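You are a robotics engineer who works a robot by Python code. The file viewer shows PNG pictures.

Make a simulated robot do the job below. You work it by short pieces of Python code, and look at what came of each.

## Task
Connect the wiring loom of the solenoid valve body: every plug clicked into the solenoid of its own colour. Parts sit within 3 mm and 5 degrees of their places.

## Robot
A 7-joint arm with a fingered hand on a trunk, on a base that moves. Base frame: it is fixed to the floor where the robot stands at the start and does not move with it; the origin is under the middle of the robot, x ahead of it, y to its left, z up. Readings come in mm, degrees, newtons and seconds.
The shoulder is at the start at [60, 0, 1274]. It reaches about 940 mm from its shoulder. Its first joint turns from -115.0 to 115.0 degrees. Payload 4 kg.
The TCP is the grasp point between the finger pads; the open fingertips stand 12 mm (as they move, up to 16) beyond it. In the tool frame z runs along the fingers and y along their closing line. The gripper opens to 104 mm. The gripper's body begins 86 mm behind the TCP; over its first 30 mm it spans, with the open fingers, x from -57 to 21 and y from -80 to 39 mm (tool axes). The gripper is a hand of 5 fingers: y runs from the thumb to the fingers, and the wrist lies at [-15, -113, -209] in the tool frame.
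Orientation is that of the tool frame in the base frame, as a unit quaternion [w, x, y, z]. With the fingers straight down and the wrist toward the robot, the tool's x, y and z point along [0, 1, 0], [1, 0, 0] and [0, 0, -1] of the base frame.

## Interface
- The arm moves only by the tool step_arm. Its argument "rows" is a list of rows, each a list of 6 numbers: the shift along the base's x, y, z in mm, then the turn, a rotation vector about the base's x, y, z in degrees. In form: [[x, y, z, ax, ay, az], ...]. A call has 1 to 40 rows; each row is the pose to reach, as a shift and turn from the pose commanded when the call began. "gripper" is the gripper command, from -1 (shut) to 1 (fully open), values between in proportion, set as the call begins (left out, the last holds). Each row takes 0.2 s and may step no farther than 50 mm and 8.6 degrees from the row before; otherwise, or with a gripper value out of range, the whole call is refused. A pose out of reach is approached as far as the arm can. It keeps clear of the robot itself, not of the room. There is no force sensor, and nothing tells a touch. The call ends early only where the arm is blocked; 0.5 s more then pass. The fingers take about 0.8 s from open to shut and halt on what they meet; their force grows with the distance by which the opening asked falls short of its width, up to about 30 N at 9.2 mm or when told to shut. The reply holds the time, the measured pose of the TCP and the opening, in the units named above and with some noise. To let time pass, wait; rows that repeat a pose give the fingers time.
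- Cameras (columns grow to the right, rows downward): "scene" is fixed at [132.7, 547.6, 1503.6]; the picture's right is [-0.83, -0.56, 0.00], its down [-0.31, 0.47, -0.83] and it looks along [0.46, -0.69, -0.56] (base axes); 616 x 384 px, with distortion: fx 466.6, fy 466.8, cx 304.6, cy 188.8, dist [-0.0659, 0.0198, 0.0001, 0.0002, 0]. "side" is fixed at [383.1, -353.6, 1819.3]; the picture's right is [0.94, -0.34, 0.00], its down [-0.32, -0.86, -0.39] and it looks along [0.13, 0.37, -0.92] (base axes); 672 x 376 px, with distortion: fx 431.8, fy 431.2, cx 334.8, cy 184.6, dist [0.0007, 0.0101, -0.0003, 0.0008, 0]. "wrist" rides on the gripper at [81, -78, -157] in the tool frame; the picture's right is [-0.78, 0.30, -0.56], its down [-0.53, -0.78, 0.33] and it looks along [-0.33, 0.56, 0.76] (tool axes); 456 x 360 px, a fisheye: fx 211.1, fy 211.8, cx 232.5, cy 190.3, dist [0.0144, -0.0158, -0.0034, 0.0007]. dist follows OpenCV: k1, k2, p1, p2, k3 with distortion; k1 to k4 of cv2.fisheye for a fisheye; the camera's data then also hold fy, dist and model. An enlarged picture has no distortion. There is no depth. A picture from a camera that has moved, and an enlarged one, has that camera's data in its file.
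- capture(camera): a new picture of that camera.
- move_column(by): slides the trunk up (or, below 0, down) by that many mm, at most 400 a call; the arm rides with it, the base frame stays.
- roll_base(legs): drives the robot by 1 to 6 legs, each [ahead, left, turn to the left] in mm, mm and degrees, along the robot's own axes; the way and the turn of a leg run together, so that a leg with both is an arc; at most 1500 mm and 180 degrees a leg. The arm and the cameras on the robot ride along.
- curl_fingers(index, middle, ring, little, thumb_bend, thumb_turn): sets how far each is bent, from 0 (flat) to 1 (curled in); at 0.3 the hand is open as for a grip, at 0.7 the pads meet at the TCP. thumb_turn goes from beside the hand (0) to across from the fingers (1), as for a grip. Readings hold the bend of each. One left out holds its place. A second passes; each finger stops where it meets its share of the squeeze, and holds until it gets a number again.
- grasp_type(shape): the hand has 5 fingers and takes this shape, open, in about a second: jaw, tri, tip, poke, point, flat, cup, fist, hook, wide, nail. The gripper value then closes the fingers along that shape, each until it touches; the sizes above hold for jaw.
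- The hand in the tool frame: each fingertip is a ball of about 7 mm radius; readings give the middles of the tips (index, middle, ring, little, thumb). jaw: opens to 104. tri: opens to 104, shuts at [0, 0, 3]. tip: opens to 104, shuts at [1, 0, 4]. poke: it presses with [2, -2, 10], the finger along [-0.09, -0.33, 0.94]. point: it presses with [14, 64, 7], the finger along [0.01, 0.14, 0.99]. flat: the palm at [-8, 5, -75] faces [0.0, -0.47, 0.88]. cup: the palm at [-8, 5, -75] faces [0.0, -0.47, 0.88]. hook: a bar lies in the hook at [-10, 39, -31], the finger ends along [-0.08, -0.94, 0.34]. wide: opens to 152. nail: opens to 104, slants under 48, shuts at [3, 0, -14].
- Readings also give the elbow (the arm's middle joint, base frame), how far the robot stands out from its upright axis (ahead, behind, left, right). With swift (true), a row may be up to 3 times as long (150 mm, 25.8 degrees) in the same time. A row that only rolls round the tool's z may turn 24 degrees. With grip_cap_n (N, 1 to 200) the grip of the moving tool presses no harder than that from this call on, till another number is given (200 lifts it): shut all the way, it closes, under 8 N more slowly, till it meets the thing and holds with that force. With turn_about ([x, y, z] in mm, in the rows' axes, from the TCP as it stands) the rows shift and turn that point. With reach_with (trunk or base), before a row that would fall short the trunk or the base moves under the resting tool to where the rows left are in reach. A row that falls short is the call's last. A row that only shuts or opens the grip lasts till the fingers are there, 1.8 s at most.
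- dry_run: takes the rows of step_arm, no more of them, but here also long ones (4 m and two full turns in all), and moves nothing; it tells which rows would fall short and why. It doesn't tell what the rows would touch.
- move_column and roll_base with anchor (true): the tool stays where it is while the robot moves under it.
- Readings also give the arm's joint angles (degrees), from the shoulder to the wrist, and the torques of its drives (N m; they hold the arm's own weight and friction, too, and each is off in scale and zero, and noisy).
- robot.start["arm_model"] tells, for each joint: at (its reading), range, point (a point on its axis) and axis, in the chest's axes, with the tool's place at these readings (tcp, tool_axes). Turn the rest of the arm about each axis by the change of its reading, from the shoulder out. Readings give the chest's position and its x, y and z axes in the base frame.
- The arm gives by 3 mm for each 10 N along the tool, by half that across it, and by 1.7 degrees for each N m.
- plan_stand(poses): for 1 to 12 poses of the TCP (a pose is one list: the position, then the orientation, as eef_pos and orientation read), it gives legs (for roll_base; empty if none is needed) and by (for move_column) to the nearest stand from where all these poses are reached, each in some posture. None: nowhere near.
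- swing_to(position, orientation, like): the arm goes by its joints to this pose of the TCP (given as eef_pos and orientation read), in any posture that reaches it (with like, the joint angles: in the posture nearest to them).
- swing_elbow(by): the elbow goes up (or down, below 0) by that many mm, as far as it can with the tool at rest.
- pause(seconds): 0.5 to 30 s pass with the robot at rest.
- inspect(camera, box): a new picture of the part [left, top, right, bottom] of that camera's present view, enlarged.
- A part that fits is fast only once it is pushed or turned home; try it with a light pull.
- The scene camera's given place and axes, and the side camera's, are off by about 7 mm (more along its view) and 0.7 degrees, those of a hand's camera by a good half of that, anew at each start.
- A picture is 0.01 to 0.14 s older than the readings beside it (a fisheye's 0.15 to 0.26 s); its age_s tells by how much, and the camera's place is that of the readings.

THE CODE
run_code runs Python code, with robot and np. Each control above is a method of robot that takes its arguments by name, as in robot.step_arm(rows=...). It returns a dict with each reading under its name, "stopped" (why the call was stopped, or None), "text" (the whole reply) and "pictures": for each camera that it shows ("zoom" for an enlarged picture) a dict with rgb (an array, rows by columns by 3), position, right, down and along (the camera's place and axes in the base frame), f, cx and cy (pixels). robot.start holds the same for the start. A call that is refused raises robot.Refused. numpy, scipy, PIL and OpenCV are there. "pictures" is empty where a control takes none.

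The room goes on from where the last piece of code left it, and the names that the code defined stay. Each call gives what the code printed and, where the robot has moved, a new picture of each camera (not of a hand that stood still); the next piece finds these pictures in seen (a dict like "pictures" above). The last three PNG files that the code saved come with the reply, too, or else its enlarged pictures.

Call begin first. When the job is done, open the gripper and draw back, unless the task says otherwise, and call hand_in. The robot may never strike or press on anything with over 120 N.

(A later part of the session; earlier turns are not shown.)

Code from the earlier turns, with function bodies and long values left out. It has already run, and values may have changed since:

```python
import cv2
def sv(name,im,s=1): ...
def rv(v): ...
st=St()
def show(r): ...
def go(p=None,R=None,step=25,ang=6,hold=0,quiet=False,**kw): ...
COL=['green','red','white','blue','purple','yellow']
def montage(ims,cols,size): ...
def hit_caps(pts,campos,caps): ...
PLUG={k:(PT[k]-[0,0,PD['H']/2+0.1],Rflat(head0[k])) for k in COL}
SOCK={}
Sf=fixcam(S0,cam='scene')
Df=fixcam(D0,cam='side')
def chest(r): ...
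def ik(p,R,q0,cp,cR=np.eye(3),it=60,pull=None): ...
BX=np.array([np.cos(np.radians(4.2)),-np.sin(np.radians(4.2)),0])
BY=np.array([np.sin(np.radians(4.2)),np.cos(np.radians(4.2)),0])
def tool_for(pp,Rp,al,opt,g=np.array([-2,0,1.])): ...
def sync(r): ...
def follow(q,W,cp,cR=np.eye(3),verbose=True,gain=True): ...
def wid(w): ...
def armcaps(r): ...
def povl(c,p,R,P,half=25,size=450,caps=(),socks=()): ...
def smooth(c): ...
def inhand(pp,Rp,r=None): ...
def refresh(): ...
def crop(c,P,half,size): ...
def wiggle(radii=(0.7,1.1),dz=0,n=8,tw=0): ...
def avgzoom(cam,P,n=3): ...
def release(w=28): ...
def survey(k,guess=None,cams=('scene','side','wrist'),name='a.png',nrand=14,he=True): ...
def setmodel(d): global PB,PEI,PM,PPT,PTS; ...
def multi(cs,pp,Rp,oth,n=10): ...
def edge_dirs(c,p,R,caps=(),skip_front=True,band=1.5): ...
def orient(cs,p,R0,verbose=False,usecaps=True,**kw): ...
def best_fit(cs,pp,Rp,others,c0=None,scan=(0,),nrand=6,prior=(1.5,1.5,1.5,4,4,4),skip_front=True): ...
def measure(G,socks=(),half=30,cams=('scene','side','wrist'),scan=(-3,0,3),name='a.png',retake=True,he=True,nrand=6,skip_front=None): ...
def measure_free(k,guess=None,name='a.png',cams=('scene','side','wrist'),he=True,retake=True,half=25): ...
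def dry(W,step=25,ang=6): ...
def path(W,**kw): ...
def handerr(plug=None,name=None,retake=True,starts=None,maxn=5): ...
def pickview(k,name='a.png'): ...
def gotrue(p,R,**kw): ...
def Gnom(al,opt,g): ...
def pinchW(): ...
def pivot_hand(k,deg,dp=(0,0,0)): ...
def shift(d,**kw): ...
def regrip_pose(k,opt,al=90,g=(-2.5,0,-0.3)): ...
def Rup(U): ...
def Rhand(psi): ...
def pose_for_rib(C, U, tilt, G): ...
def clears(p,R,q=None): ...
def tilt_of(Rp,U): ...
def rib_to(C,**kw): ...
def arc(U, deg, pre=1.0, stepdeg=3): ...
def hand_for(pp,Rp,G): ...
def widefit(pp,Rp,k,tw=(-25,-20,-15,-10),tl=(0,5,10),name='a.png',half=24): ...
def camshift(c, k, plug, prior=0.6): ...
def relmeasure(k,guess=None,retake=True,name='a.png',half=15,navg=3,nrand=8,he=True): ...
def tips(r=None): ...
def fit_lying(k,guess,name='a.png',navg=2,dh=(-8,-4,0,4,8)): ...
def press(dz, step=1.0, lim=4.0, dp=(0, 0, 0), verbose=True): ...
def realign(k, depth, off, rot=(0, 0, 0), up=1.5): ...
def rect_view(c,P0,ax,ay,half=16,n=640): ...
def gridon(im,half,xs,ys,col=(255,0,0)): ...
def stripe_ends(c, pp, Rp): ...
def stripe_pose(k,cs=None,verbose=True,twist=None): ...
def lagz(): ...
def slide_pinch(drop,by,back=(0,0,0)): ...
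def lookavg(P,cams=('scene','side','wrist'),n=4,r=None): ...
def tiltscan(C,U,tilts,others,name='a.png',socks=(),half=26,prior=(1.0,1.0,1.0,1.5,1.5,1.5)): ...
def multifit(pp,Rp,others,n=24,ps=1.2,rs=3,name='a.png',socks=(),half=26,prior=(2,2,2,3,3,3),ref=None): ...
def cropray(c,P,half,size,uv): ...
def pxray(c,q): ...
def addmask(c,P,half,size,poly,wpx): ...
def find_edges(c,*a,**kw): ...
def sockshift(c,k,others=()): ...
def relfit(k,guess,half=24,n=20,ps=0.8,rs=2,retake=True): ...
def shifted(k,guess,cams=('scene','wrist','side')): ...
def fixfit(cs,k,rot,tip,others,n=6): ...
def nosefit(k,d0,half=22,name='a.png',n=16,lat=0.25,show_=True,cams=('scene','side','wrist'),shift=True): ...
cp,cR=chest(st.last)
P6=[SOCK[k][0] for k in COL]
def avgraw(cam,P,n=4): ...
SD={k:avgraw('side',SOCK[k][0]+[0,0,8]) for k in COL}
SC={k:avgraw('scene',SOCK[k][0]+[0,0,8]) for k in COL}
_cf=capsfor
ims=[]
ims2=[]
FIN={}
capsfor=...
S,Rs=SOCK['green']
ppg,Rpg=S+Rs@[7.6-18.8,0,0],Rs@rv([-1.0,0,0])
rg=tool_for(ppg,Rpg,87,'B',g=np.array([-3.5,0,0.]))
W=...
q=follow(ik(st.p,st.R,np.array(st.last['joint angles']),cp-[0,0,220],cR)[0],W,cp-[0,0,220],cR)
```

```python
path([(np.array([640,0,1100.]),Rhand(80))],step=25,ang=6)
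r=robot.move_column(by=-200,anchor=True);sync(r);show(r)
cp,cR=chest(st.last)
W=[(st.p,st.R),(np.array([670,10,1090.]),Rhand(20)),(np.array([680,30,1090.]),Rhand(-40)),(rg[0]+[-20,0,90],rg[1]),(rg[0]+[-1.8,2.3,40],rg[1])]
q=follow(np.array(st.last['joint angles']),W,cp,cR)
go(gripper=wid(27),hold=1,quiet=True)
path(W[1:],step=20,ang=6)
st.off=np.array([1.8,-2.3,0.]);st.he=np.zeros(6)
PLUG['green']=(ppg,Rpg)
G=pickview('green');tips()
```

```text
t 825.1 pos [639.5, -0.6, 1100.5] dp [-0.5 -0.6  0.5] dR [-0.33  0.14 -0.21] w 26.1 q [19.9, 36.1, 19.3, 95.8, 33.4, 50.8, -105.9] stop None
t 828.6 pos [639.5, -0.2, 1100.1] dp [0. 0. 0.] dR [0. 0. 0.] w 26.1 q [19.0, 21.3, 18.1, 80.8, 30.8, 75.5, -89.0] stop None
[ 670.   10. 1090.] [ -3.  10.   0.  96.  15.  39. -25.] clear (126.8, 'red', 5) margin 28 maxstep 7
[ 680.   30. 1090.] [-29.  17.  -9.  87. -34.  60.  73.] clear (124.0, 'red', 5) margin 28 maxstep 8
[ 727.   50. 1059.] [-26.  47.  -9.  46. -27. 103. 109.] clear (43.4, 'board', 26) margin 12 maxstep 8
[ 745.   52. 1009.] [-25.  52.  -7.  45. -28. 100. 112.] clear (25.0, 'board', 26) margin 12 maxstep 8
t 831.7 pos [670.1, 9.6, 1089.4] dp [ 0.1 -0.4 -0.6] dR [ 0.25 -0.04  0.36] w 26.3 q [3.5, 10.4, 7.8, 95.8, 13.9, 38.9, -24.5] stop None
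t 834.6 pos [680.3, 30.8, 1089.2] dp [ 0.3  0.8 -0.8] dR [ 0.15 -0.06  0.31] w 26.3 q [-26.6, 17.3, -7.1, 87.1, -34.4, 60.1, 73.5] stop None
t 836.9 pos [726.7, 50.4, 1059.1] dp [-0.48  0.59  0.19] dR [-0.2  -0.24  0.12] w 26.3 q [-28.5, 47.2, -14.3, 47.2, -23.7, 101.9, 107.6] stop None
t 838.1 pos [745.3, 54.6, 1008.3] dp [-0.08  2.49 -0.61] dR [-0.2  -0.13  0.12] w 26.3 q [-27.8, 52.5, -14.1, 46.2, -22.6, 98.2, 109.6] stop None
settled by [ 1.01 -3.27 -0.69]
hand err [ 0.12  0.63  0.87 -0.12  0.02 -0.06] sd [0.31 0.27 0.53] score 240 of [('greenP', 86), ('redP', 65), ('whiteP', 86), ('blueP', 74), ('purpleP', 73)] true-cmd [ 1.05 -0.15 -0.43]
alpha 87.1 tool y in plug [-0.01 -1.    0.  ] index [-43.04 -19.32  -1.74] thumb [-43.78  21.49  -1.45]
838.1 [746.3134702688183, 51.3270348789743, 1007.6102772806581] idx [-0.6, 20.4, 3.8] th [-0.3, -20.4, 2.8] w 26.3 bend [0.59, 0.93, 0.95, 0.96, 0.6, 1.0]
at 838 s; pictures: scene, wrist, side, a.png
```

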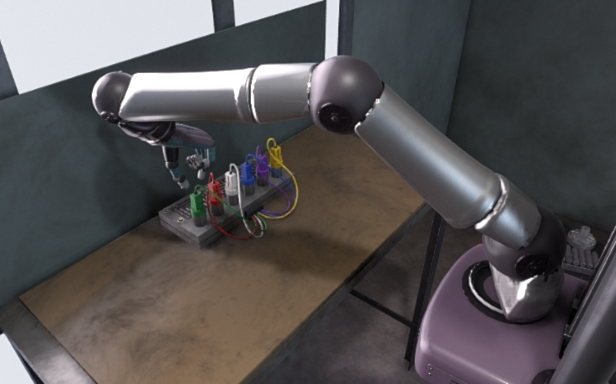

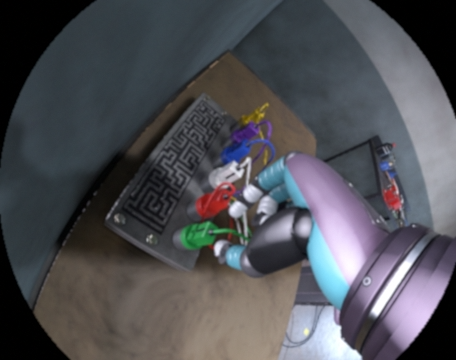

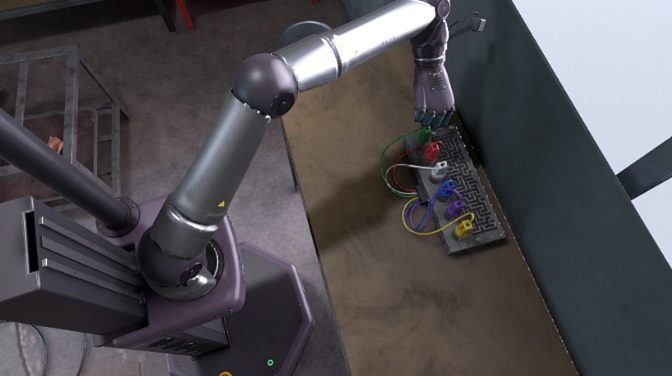

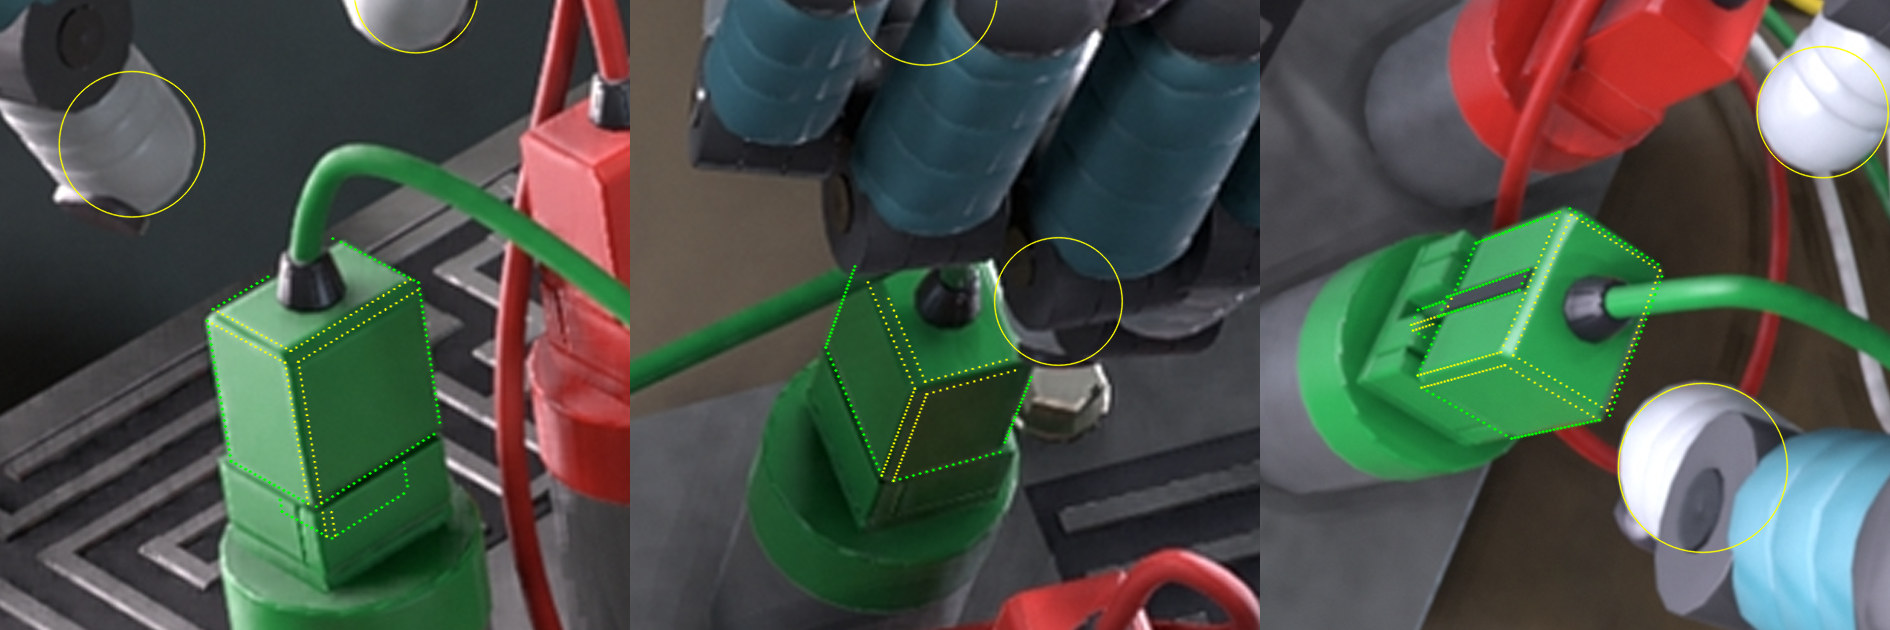

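```python
go(st.p+BX*0.9-BY*0.6+[0,0,-20],step=6,quiet=True)
go(st.p+[0,0,-19.5],step=4,hold=2)
G=pickview('green');tips()
```

```text
t 841.0 pos [744.5, 51.9, 969.6] dp [-1.73  0.45  0.19] dR [-0.2  -0.13  0.12] w 26.3 q [-28.0, 54.1, -14.1, 49.7, -22.0, 93.6, 112.0] stop None
settled by [ 2.56 -0.78 -0.29]
hand err [ 0.39  0.42  0.04 -0.03 -0.01 -0.03] sd [0.33 0.36 0.52] score 208 of [('greenP', 70), ('whiteP', 70), ('blueP', 84), ('redP', 27), ('purpleP', 73)] true-cmd [ 1.21  0.1  -0.06]
alpha 87.2 tool y in plug [-0. -1.  0.] index [ -3.86 -19.67  -0.68] thumb [-4.7  21.13 -0.42]
841.0 [747.0611356520158, 51.1246703632024, 969.3123492769006] idx [-0.6, 20.4, 3.8] th [-0.3, -20.4, 2.8] w 26.3 bend [0.59, 0.93, 0.95, 0.96, 0.6, 1.0]
at 841 s; pictures: scene, wrist, side, a.png
```

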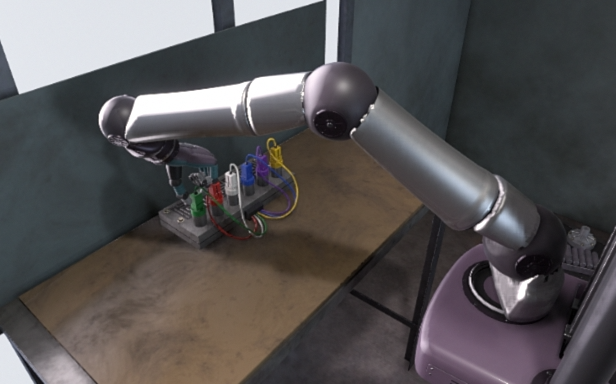

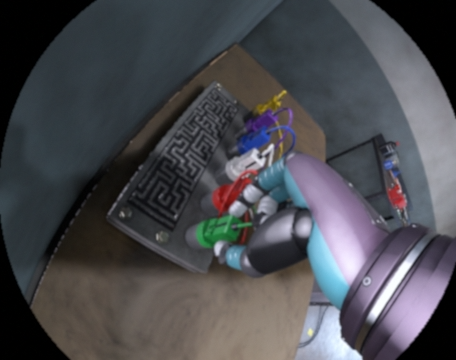

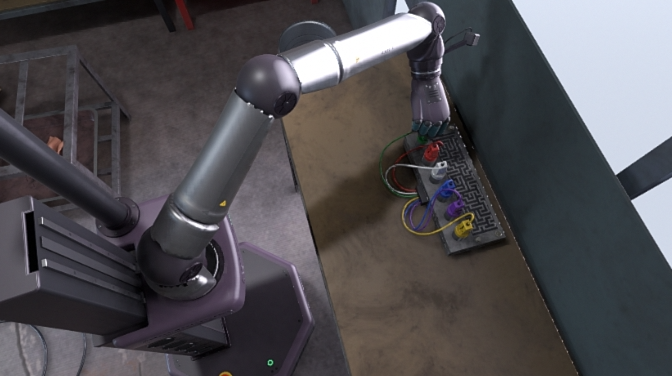

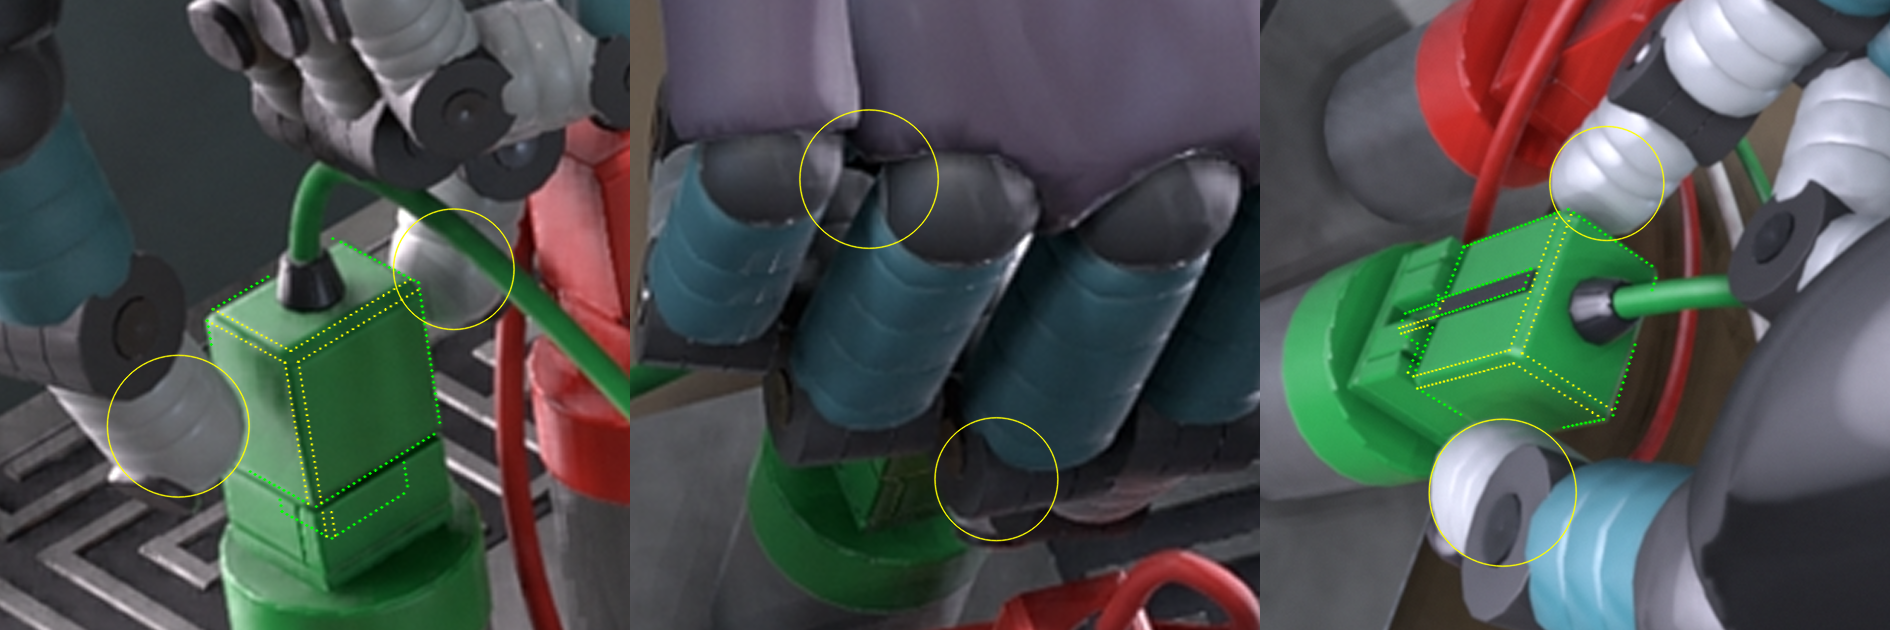

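```python
Pg=S+np.array([0,0,24.5])
def trackimg(): return avgzoom('scene',S+[0,0,10],3)
ref=trackimg()
def rise(c=None):
    c=c or trackimg();a=crop(ref,Pg,5.5,120).astype(np.float32);b=crop(c,Pg,5.5*2,240).astype(np.float32)
    m=cv2.matchTemplate(b,a,cv2.TM_CCOEFF_NORMED);_,mx,_,(x,y)=cv2.minMaxLoc(m)
    sub=lambda l,c_,r:0.5*(l-r)/(l-2*c_+r)
    dx=x+sub(m[y,x-1],m[y,x],m[y,x+1])-60;dy=y+sub(m[y-1,x],m[y,x],m[y+1,x])-60
    v=(Pg-ref['position']);v/=np.linalg.norm(v)
    return -dy*11/120/np.sqrt(1-v[2]**2),dx*11/120,mx
print('still',rise())
go(gripper=-1,grip_cap_n=6,hold=4,quiet=True);go(gripper=-1,grip_cap_n=16,hold=3,quiet=True);tips();print('gripped',rise())
z0=st.p[2];log=[]
for i in range(4):
    go(st.p+[0,0,1],hold=2,quiet=True);o=rise();log.append(o)
    print('pull +%.0f mm, lag %.1f, plug rise %.2f side %.2f match %.2f'%(st.p[2]-z0,lagz(),*o))
    if o[0]>0.35: break
sv('a.png',montage([crop(ref,S+[0,0,10],22,700),crop(trackimg(),S+[0,0,10],22,700)],2,700))
```

```text
still (np.float64(0.0005066354231409341), np.float32(-0.00044619243), 0.999866783618927)
844.0 [743.5, 51.7, 969.4] idx [7.7, 14.5, 5.1] th [1.6, -14.7, 2.9] w 11.6 bend [0.64, 1.0, 1.0, 1.0, 0.66, 1.0]
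gripped (np.float64(1.0712744178166784), np.float32(-0.4386047), 0.8316898941993713)
pull +1 mm, lag -0.8, plug rise 0.12 side -0.55 match 0.98
pull +2 mm, lag -1.3, plug rise 0.38 side -0.20 match 0.97
at 847 s; pictures: scene, wrist, side, a.png
```

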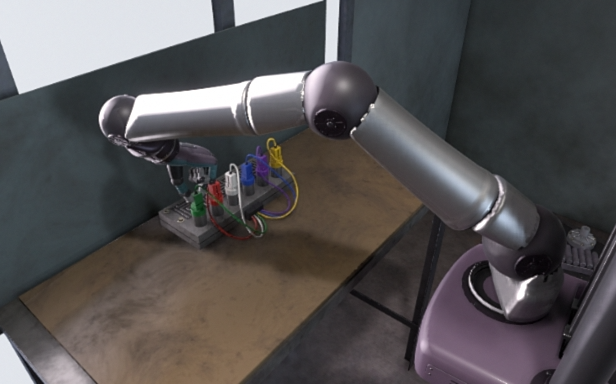

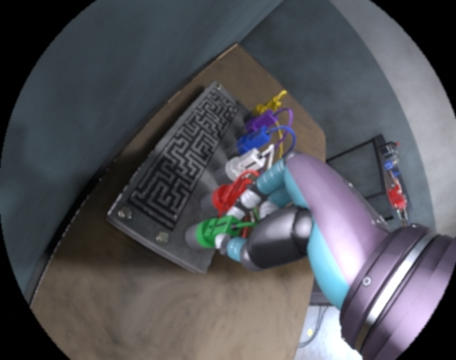

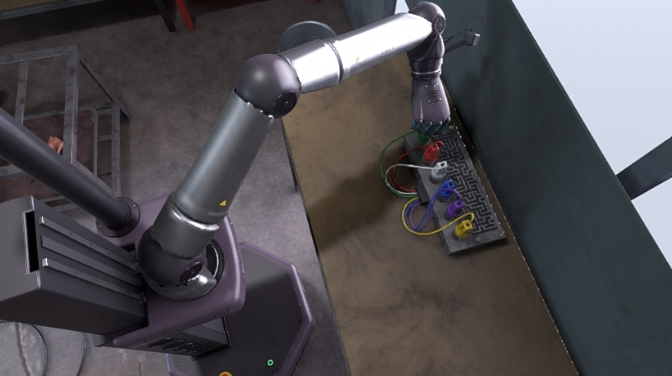

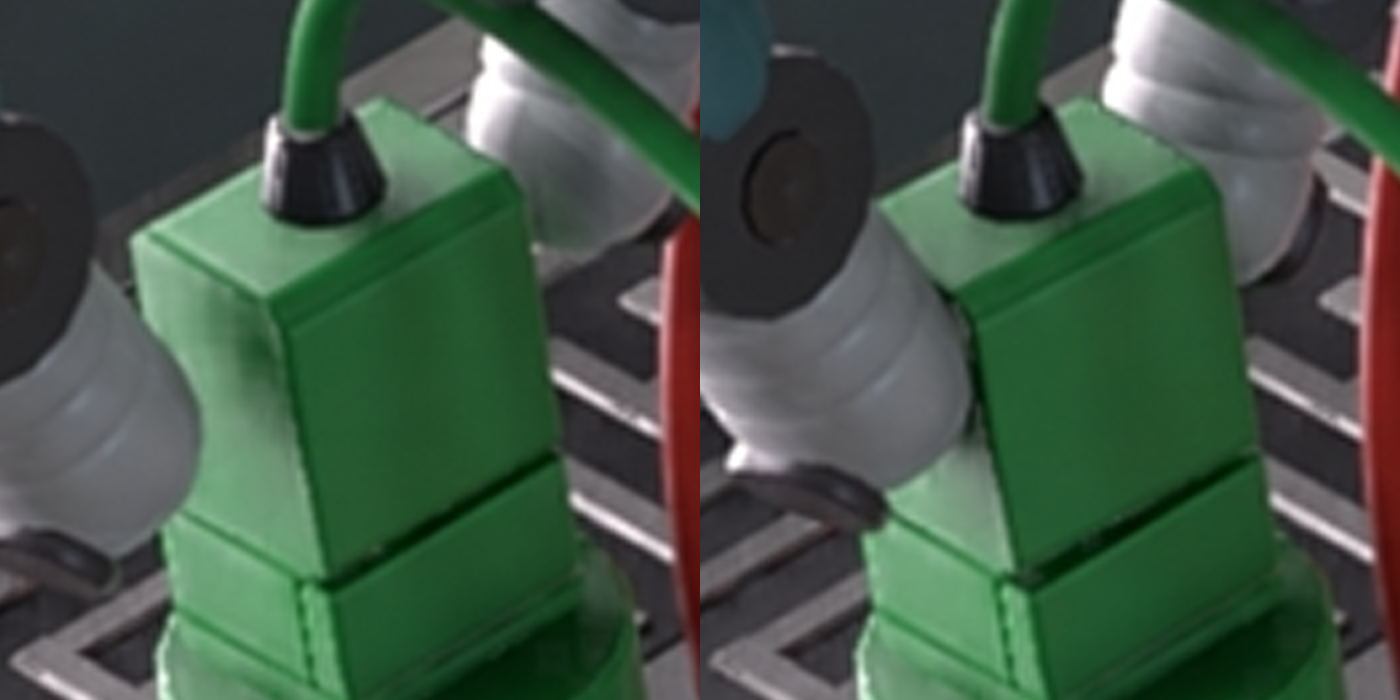

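```python
refresh();tips();print(lagz())
st.cs=lookavg(S+[0,0,12],n=2);handerr((ppg,Rpg))
res=nosefit('green',7.4,n=8,half=26,cams=('scene','wrist'));G=inhand(*st.plug);print(rise())
```

```text
settled by [ 0.95 -1.3  -0.42]
846.6 [747.0509104824574, 50.80404709714736, 969.6800956359922] idx [0.0, 14.3, 4.4] th [1.2, -14.7, 3.0] w 11.3 bend [0.64, 1.0, 1.0, 1.0, 0.66, 1.0]
-1.7306714759972692
hand err [ 0.15  0.3  -0.23 -0.03 -0.01 -0.04] sd [0.42 0.57 0.65] score 192 of [('whiteP', 72), ('blueP', 85), ('redP', 33), ('purpleP', 73), ('yellowP', 53)] true-cmd [ 0.97 -0.35 -1.96]
scene shift [-0.25 -0.11] n 29
wrist shift [ 0.44 -0.21] n 43
score 141 depth,w,u [ 8.19 -0.08 -0.08] turn [-0.07  0.66  0.16] pinch [-4.52  0.13  0.07]
score 139 depth,w,u [ 8.2  -0.06 -0.07] turn [0.49 0.32 0.34] pinch [-4.53  0.19  0.19]
alpha 87.8 tool y in plug [-0.01 -1.    0.02] index [ -3.91 -13.88  -0.28] thumb [-5.12 15.15  0.4 ]
(np.float64(0.3842058575647515), np.float32(-0.20315813), 0.9709088802337646)
at 847 s; pictures: a.png
```

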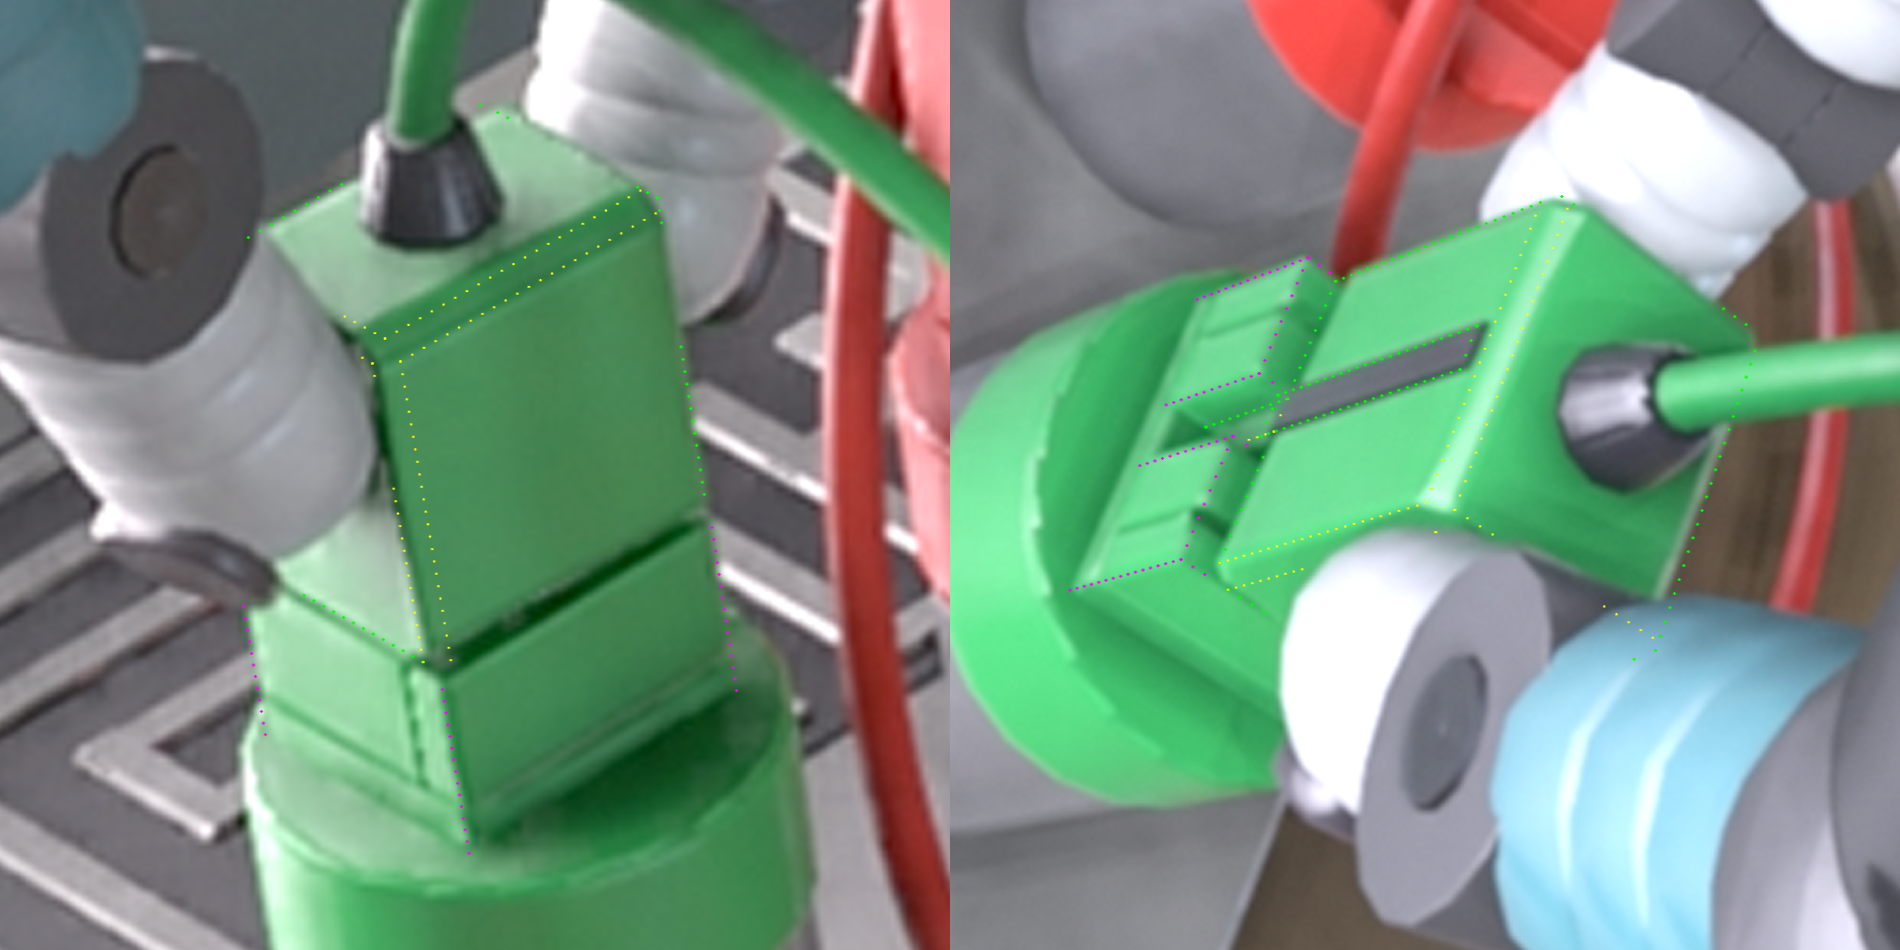

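```python
for i in range(3):
    go(st.p+[0,0,1],hold=2,quiet=True);o=rise();F=np.array(st.last['fingertips'])
    print('pull +%.0f mm, lag %.1f, plug rise %.2f side %.2f match %.2f'%(st.p[2]-z0,lagz(),*o),F[0],F[4])
    if o[0]>0.9: break
sv('a.png',montage([crop(ref,S+[0,0,10],22,700),crop(trackimg(),S+[0,0,10],22,700)],2,700))
```

```text
pull +3 mm, lag -3.1, plug rise 0.51 side -0.11 match 0.97 [ 0.  14.3  4.4] [  1.2 -14.7   3. ]
pull +4 mm, lag -3.7, plug rise 0.67 side -0.15 match 0.93 [ 1.2 13.9  3.8] [  1.2 -14.7   3. ]
pull +5 mm, lag -5.2, plug rise 0.79 side -0.08 match 0.89 [ 1.2 13.9  5.9] [  0.6 -13.9   4.7]
at 849 s; pictures: scene, wrist, side, a.png
```

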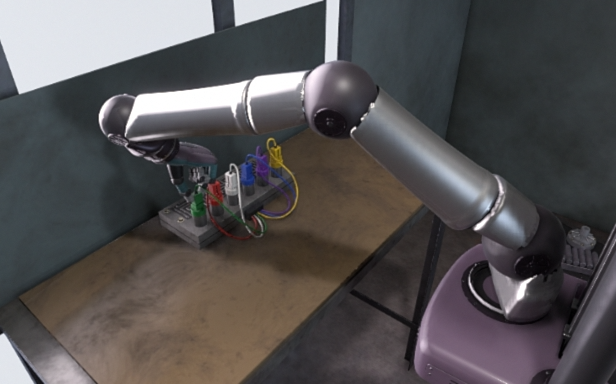

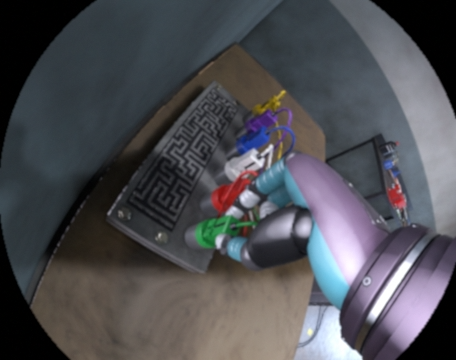

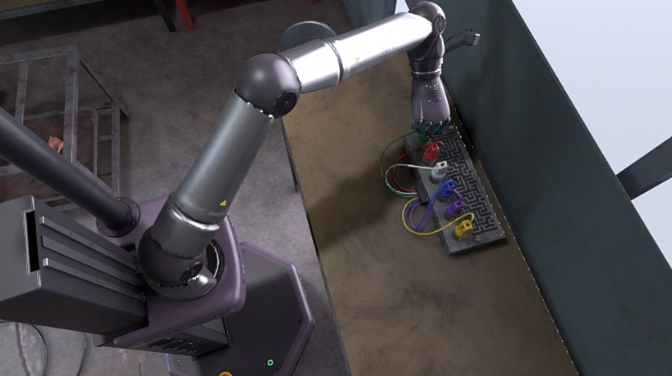

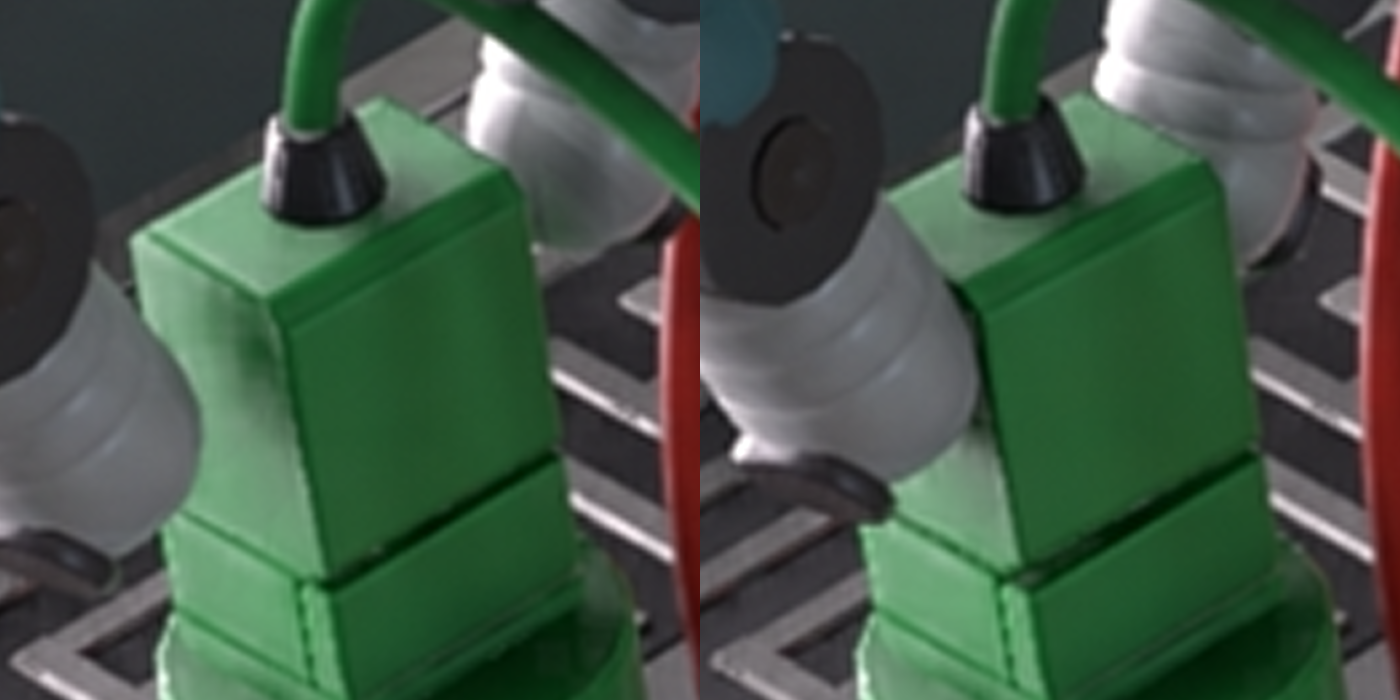

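```python
for i in range(3):
    go(st.p+[0,0,-5/3],hold=2,quiet=True);o=rise()
    print('cmd %+.1f mm, lag %.1f, plug rise %.2f side %.2f match %.2f'%(st.p[2]-z0,lagz(),*o))
for i in range(6):
    go(st.p+[0,0,-1.5],hold=2,quiet=True);o=rise();F=np.array(st.last['fingertips'])
    print('cmd %+.1f mm, lag %.1f, plug rise %.2f side %.2f match %.2f'%(st.p[2]-z0,lagz(),*o),F[0],F[4])
    if abs(F[0,0]-F[4,0])>5 or lagz()>7.5: break
sv('a.png',montage([crop(ref,S+[0,0,10],22,700),crop(trackimg(),S+[0,0,10],22,700)],2,700))
```

```text
cmd +3.3 mm, lag -3.5, plug rise 1.01 side -0.00 match 0.88
cmd +1.7 mm, lag -2.4, plug rise 1.04 side -0.02 match 0.90
cmd +0.0 mm, lag 0.6, plug rise 1.01 side 0.09 match 0.90
cmd -1.5 mm, lag 1.9, plug rise 1.02 side 0.22 match 0.90 [ 1.2 14.2  4.4] [  0.6 -13.9   4.7]
cmd -3.0 mm, lag 3.1, plug rise 1.06 side 0.24 match 0.87 [ 1.2 14.2  4.4] [ -0.3 -14.4   3.3]
cmd -4.5 mm, lag 3.5, plug rise 0.88 side 0.59 match 0.87 [ 1.2 14.2  4.4] [ -0.3 -14.4   3.3]
cmd -6.0 mm, lag 4.9, plug rise 0.90 side 0.66 match 0.87 [ 1.2 14.2  4.4] [ -0.3 -14.4   3.3]
cmd -7.5 mm, lag 6.2, plug rise 0.86 side 0.72 match 0.88 [ 1.2 14.2  4.4] [ -0.3 -14.4   3.3]
cmd -9.0 mm, lag 7.4, plug rise 0.80 side 0.56 match 0.89 [ 1.2 14.2  4.4] [ -0.3 -14.4   3.3]
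at 856 s; pictures: scene, wrist, side, a.png
```

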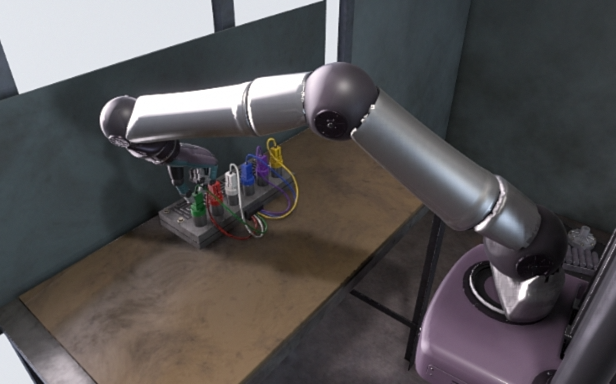

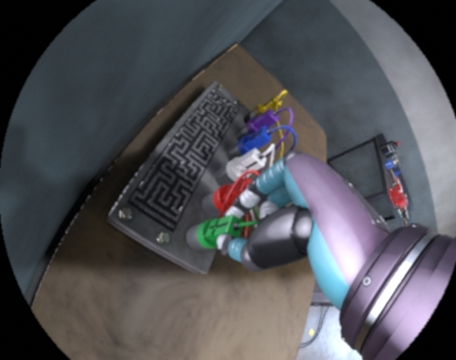

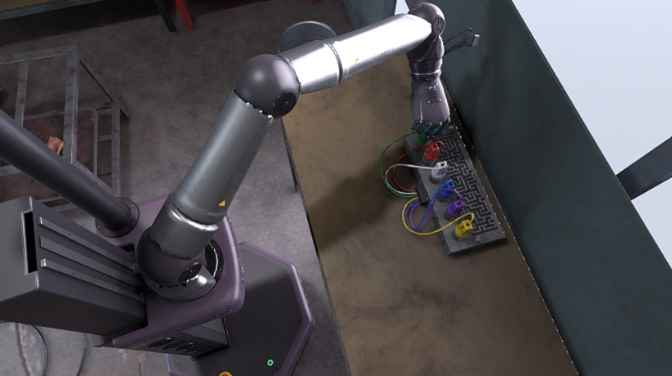

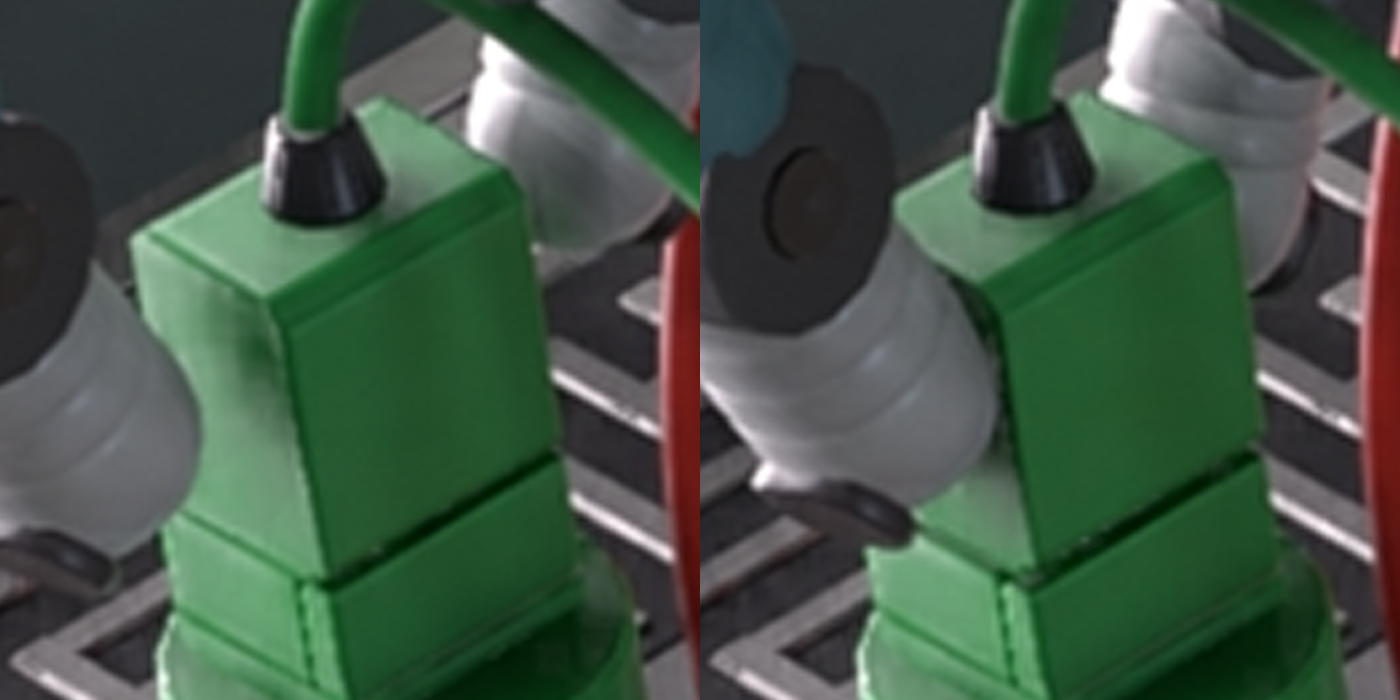

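```python
go(st.p+BX*0.4+BY*0.3,hold=1,quiet=True)
go(gripper=-1,grip_cap_n=22,hold=3,quiet=True);tips()
def rep():
    o=rise();F=np.array(st.last['fingertips'])
    print('cmd %+.1f mm, lag %.1f, plug rise %.2f side %.2f match %.2f'%(st.p[2]-z0,lagz(),*o),F[0],F[4]);return abs(F[0,0]-F[4,0])
for dz in (0,0,-1.2,-1.2):
    wiggle((0.7,),dz=dz,tw=0.5)
    if rep()>5: break
sv('a.png',montage([crop(ref,S+[0,0,10],22,700),crop(trackimg(),S+[0,0,10],22,700)],2,700))
```

```text
857.0 [747.0, 51.0, 968.2] idx [0.5, 13.2, 4.3] th [-0.3, -14.4, 3.3] w 10.8 bend [0.64, 1.0, 1.0, 1.0, 0.66, 1.0]
t 859.3 pos [747.0, 50.9, 968.1] dp [ 0.35 -0.82  7.69] dR [-0.44 -0.46 -0.1 ] w 10.9 q [-28.0, 54.6, -14.3, 49.4, -21.9, 93.5, 112.2] stop None
cmd -9.0 mm, lag 7.7, plug rise 0.32 side 0.02 match 0.95 [ 0.5 13.2  4.3] [ -0.3 -14.4   3.3]
t 861.6 pos [746.9, 50.9, 968.0] dp [ 0.25 -0.82  7.59] dR [-0.32 -0.47  0.13] w 10.9 q [-28.0, 54.4, -14.4, 49.7, -21.9, 93.1, 112.2] stop None
cmd -9.0 mm, lag 7.6, plug rise 0.36 side 0.02 match 0.95 [ 0.5 13.2  4.3] [ -0.3 -14.4   3.3]
t 863.9 pos [746.7, 50.9, 967.8] dp [ 0.05 -0.82  8.59] dR [-0.32 -0.58  0.24] w 11.0 q [-28.2, 54.2, -14.4, 50.1, -21.9, 92.8, 112.3] stop None
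cmd -10.2 mm, lag 8.6, plug rise 0.30 side 0.02 match 0.96 [ 0.5 13.2  4.3] [ -0.3 -14.4   3.3]
t 866.2 pos [746.9, 50.9, 967.7] dp [ 0.25 -0.82  9.69] dR [-0.21 -0.36 -0.11] w 11.2 q [-28.0, 54.5, -14.4, 49.5, -21.7, 93.3, 112.1] stop None
cmd -11.4 mm, lag 9.7, plug rise 0.29 side 0.04 match 0.96 [ 0.5 13.2  4.3] [ -0.3 -14.4   3.3]
at 866 s; pictures: scene, wrist, side, a.png
```

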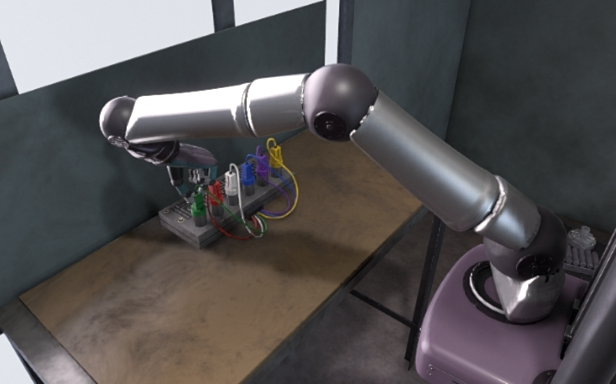

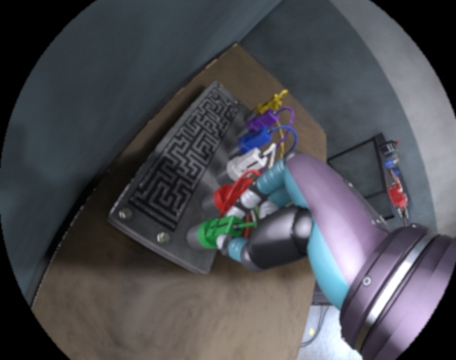

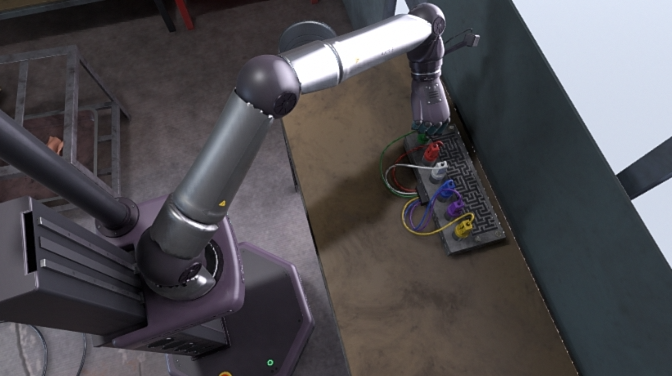

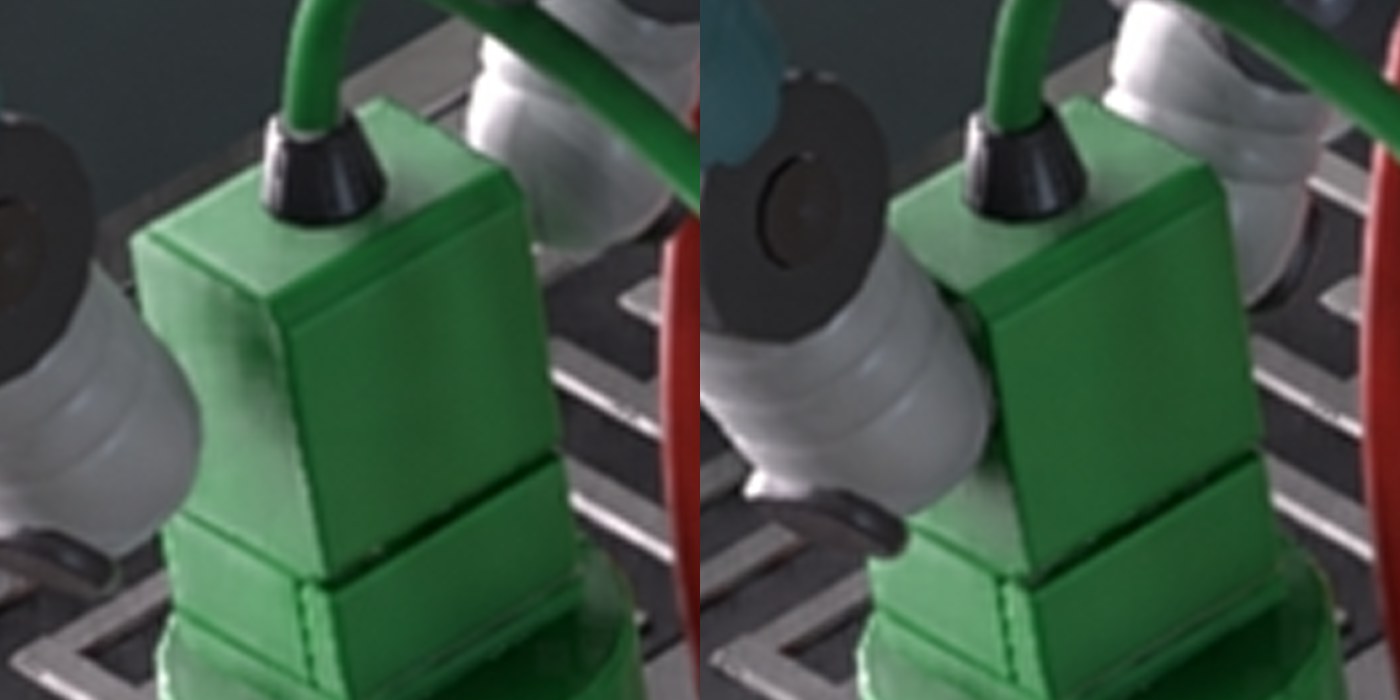

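```python
go(gripper=-1,grip_cap_n=28,hold=3,quiet=True);tips()
go(st.p-BX*0.3+BY*0.3,hold=1,quiet=True)
for dz in (-1.5,-1.5,-1.5):
    wiggle((0.7,),dz=dz,tw=0.5)
    if rep()>5: break
sv('a.png',montage([crop(ref,S+[0,0,10],22,700),crop(trackimg(),S+[0,0,10],22,700)],2,700))
```

```text
867.1 [746.2, 52.5, 967.0] idx [0.5, 13.2, 4.3] th [-0.3, -14.4, 3.3] w 10.6 bend [0.65, 1.0, 1.0, 1.0, 0.65, 1.0]
t 869.9 pos [746.4, 52.3, 966.5] dp [0.02 0.26 9.99] dR [-0.45 -0.58 -0.21] w 10.4 q [-28.1, 54.5, -14.6, 49.7, -21.8, 93.1, 112.3] stop None
cmd -12.9 mm, lag 10.0, plug rise 0.21 side 0.28 match 0.96 [ 0.5 13.2  4.3] [ -0.5 -14.2   2.9]
t 872.3 pos [746.9, 50.6, 967.3] dp [ 0.52 -1.44 12.29] dR [-0.21 -0.59  0.12] w 10.4 q [-28.1, 54.5, -14.6, 49.8, -21.7, 92.8, 112.2] stop None
cmd -14.4 mm, lag 12.3, plug rise 0.15 side 0.38 match 0.95 [ 0.5 13.2  4.3] [ -0.5 -14.2   2.9]
t 874.5 pos [747.2, 50.6, 967.1] dp [ 0.82 -1.44 13.59] dR [-0.45 -0.58 -0.21] w 10.4 q [-28.2, 54.8, -14.7, 49.4, -21.7, 93.2, 112.3] stop None
cmd -15.9 mm, lag 13.6, plug rise 0.17 side 0.39 match 0.95 [ 0.5 13.2  4.3] [ -0.5 -14.2   2.9]
at 875 s; pictures: scene, wrist, side, a.png
```

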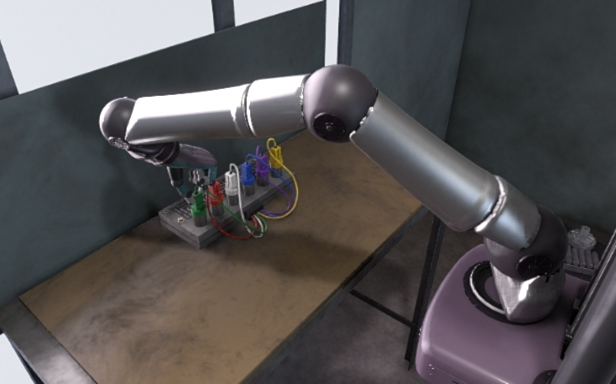

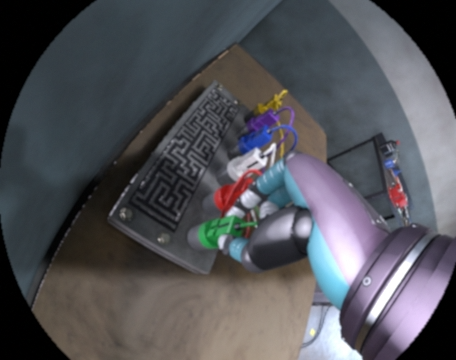

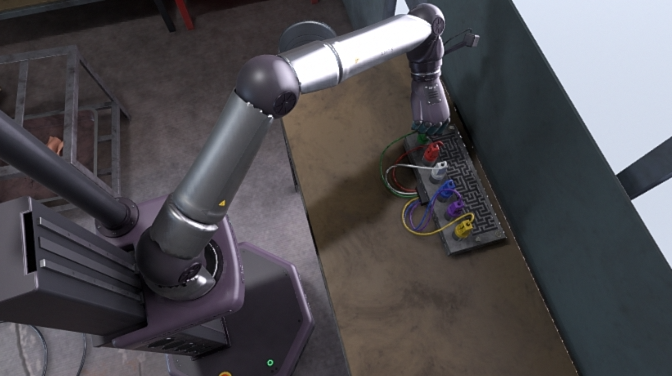

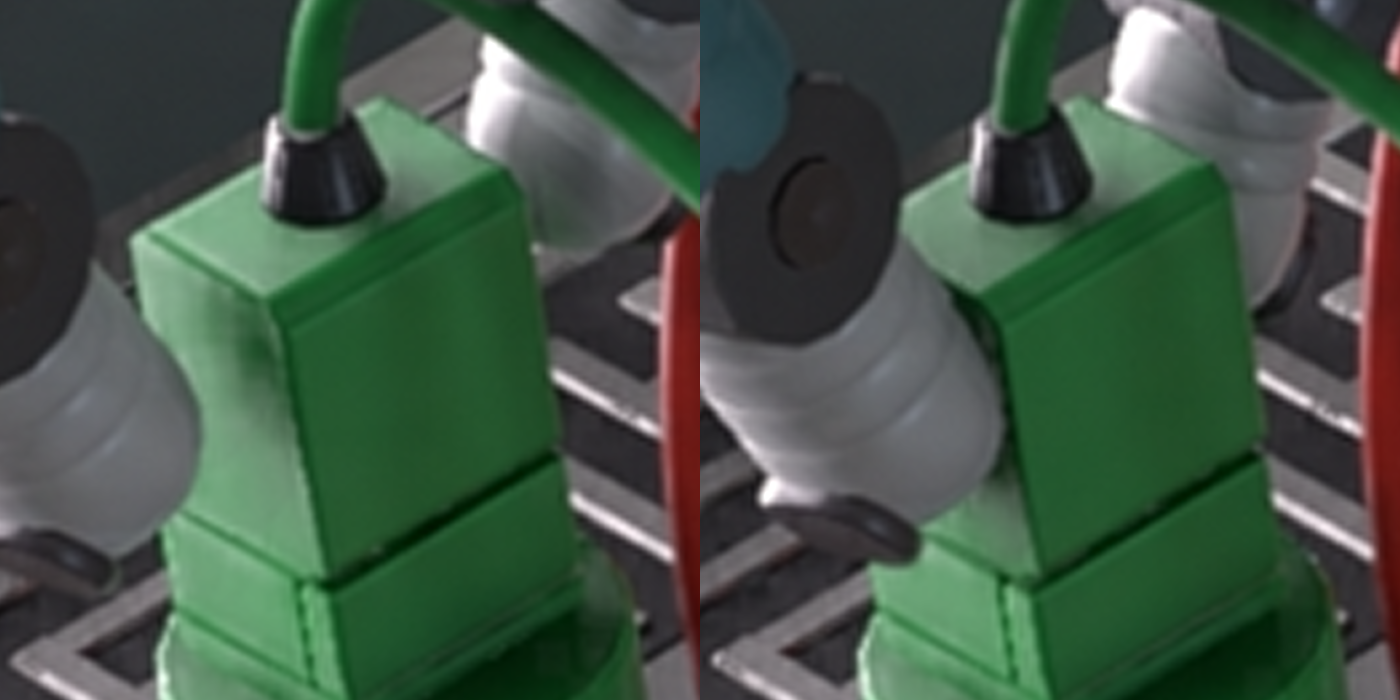

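```python
print(st.p, z0, lagz())
print(st.last['text'][:1500])
```

```text
[746.38  52.04 953.51] 969.4107671119895 13.589232888010542
t: 874.5
eef_pos: [747.2, 50.6, 967.1]
orientation: [0.003, 0.999, -0.029, -0.021]
grip_width: 10.4
shape: tip
bend: [0.65, 1.0, 1.0, 1.0, 0.65, 1.0]
fingertips: [[0.5, 13.2, 4.3], [-8.8, -1.9, -59.0], [-26.0, -4.5, -65.1], [-37.2, -4.7, -71.3], [-0.5, -14.2, 2.9]]
joint angles: [-28.2, 54.8, -14.7, 49.4, -21.7, 93.2, 112.3]
joint torques: [1.82, -7.62, 0.33, -0.73, 0.87, -0.21, -0.15]
elbow: [420.6, 66.6, 1254.1]
joints allow a turn about the tool's z of: [20.0, -230.0]
trunk travel left (down, up): [-630.0, 360.0]
robot x, y, heading: [112.2, -65.6, 0.3]
stands out: [691.0, 276.0, 297.0, 276.0]
chest position: [109.1, -67.2, 1051.9]
chest axes: [[1.0, 0.0018, -0.0001], [-0.0018, 1.0, -0.0016], [0.0001, 0.0016, 1.0]]
at 875 s; pictures: none, as the robot has not moved
```

```python
rep()
go(st.p+[0.3,-0.5,6],step=1.5,hold=2,quiet=True);rep()
go(st.p+[0.2,-0.4,7],step=1.5,hold=2,quiet=True);rep()
print(st.p,st.last['eef_pos'],st.last['joint torques'])
```

```text
cmd -15.9 mm, lag 13.6, plug rise 0.17 side 0.39 match 0.95 [ 0.5 13.2  4.3] [ -0.5 -14.2   2.9]
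cmd -9.9 mm, lag 8.1, plug rise 0.21 side 0.32 match 0.93 [ 0.5 13.2  4.3] [ -0.5 -14.2   2.9]
cmd -2.9 mm, lag 1.6, plug rise 0.42 side 0.27 match 0.90 [ 1.7 13.3  4.7] [ -0.5 -14.2   2.9]
[746.88  51.14 966.51] [745.6, 51.3, 968.1] [1.57, -20.63, -2.18, -7.19, -0.93, 0.48, 0.05]
at 878 s; pictures: scene, wrist, side, 2777_zoom.png, 2778_zoom.png, 2779_zoom.png
```

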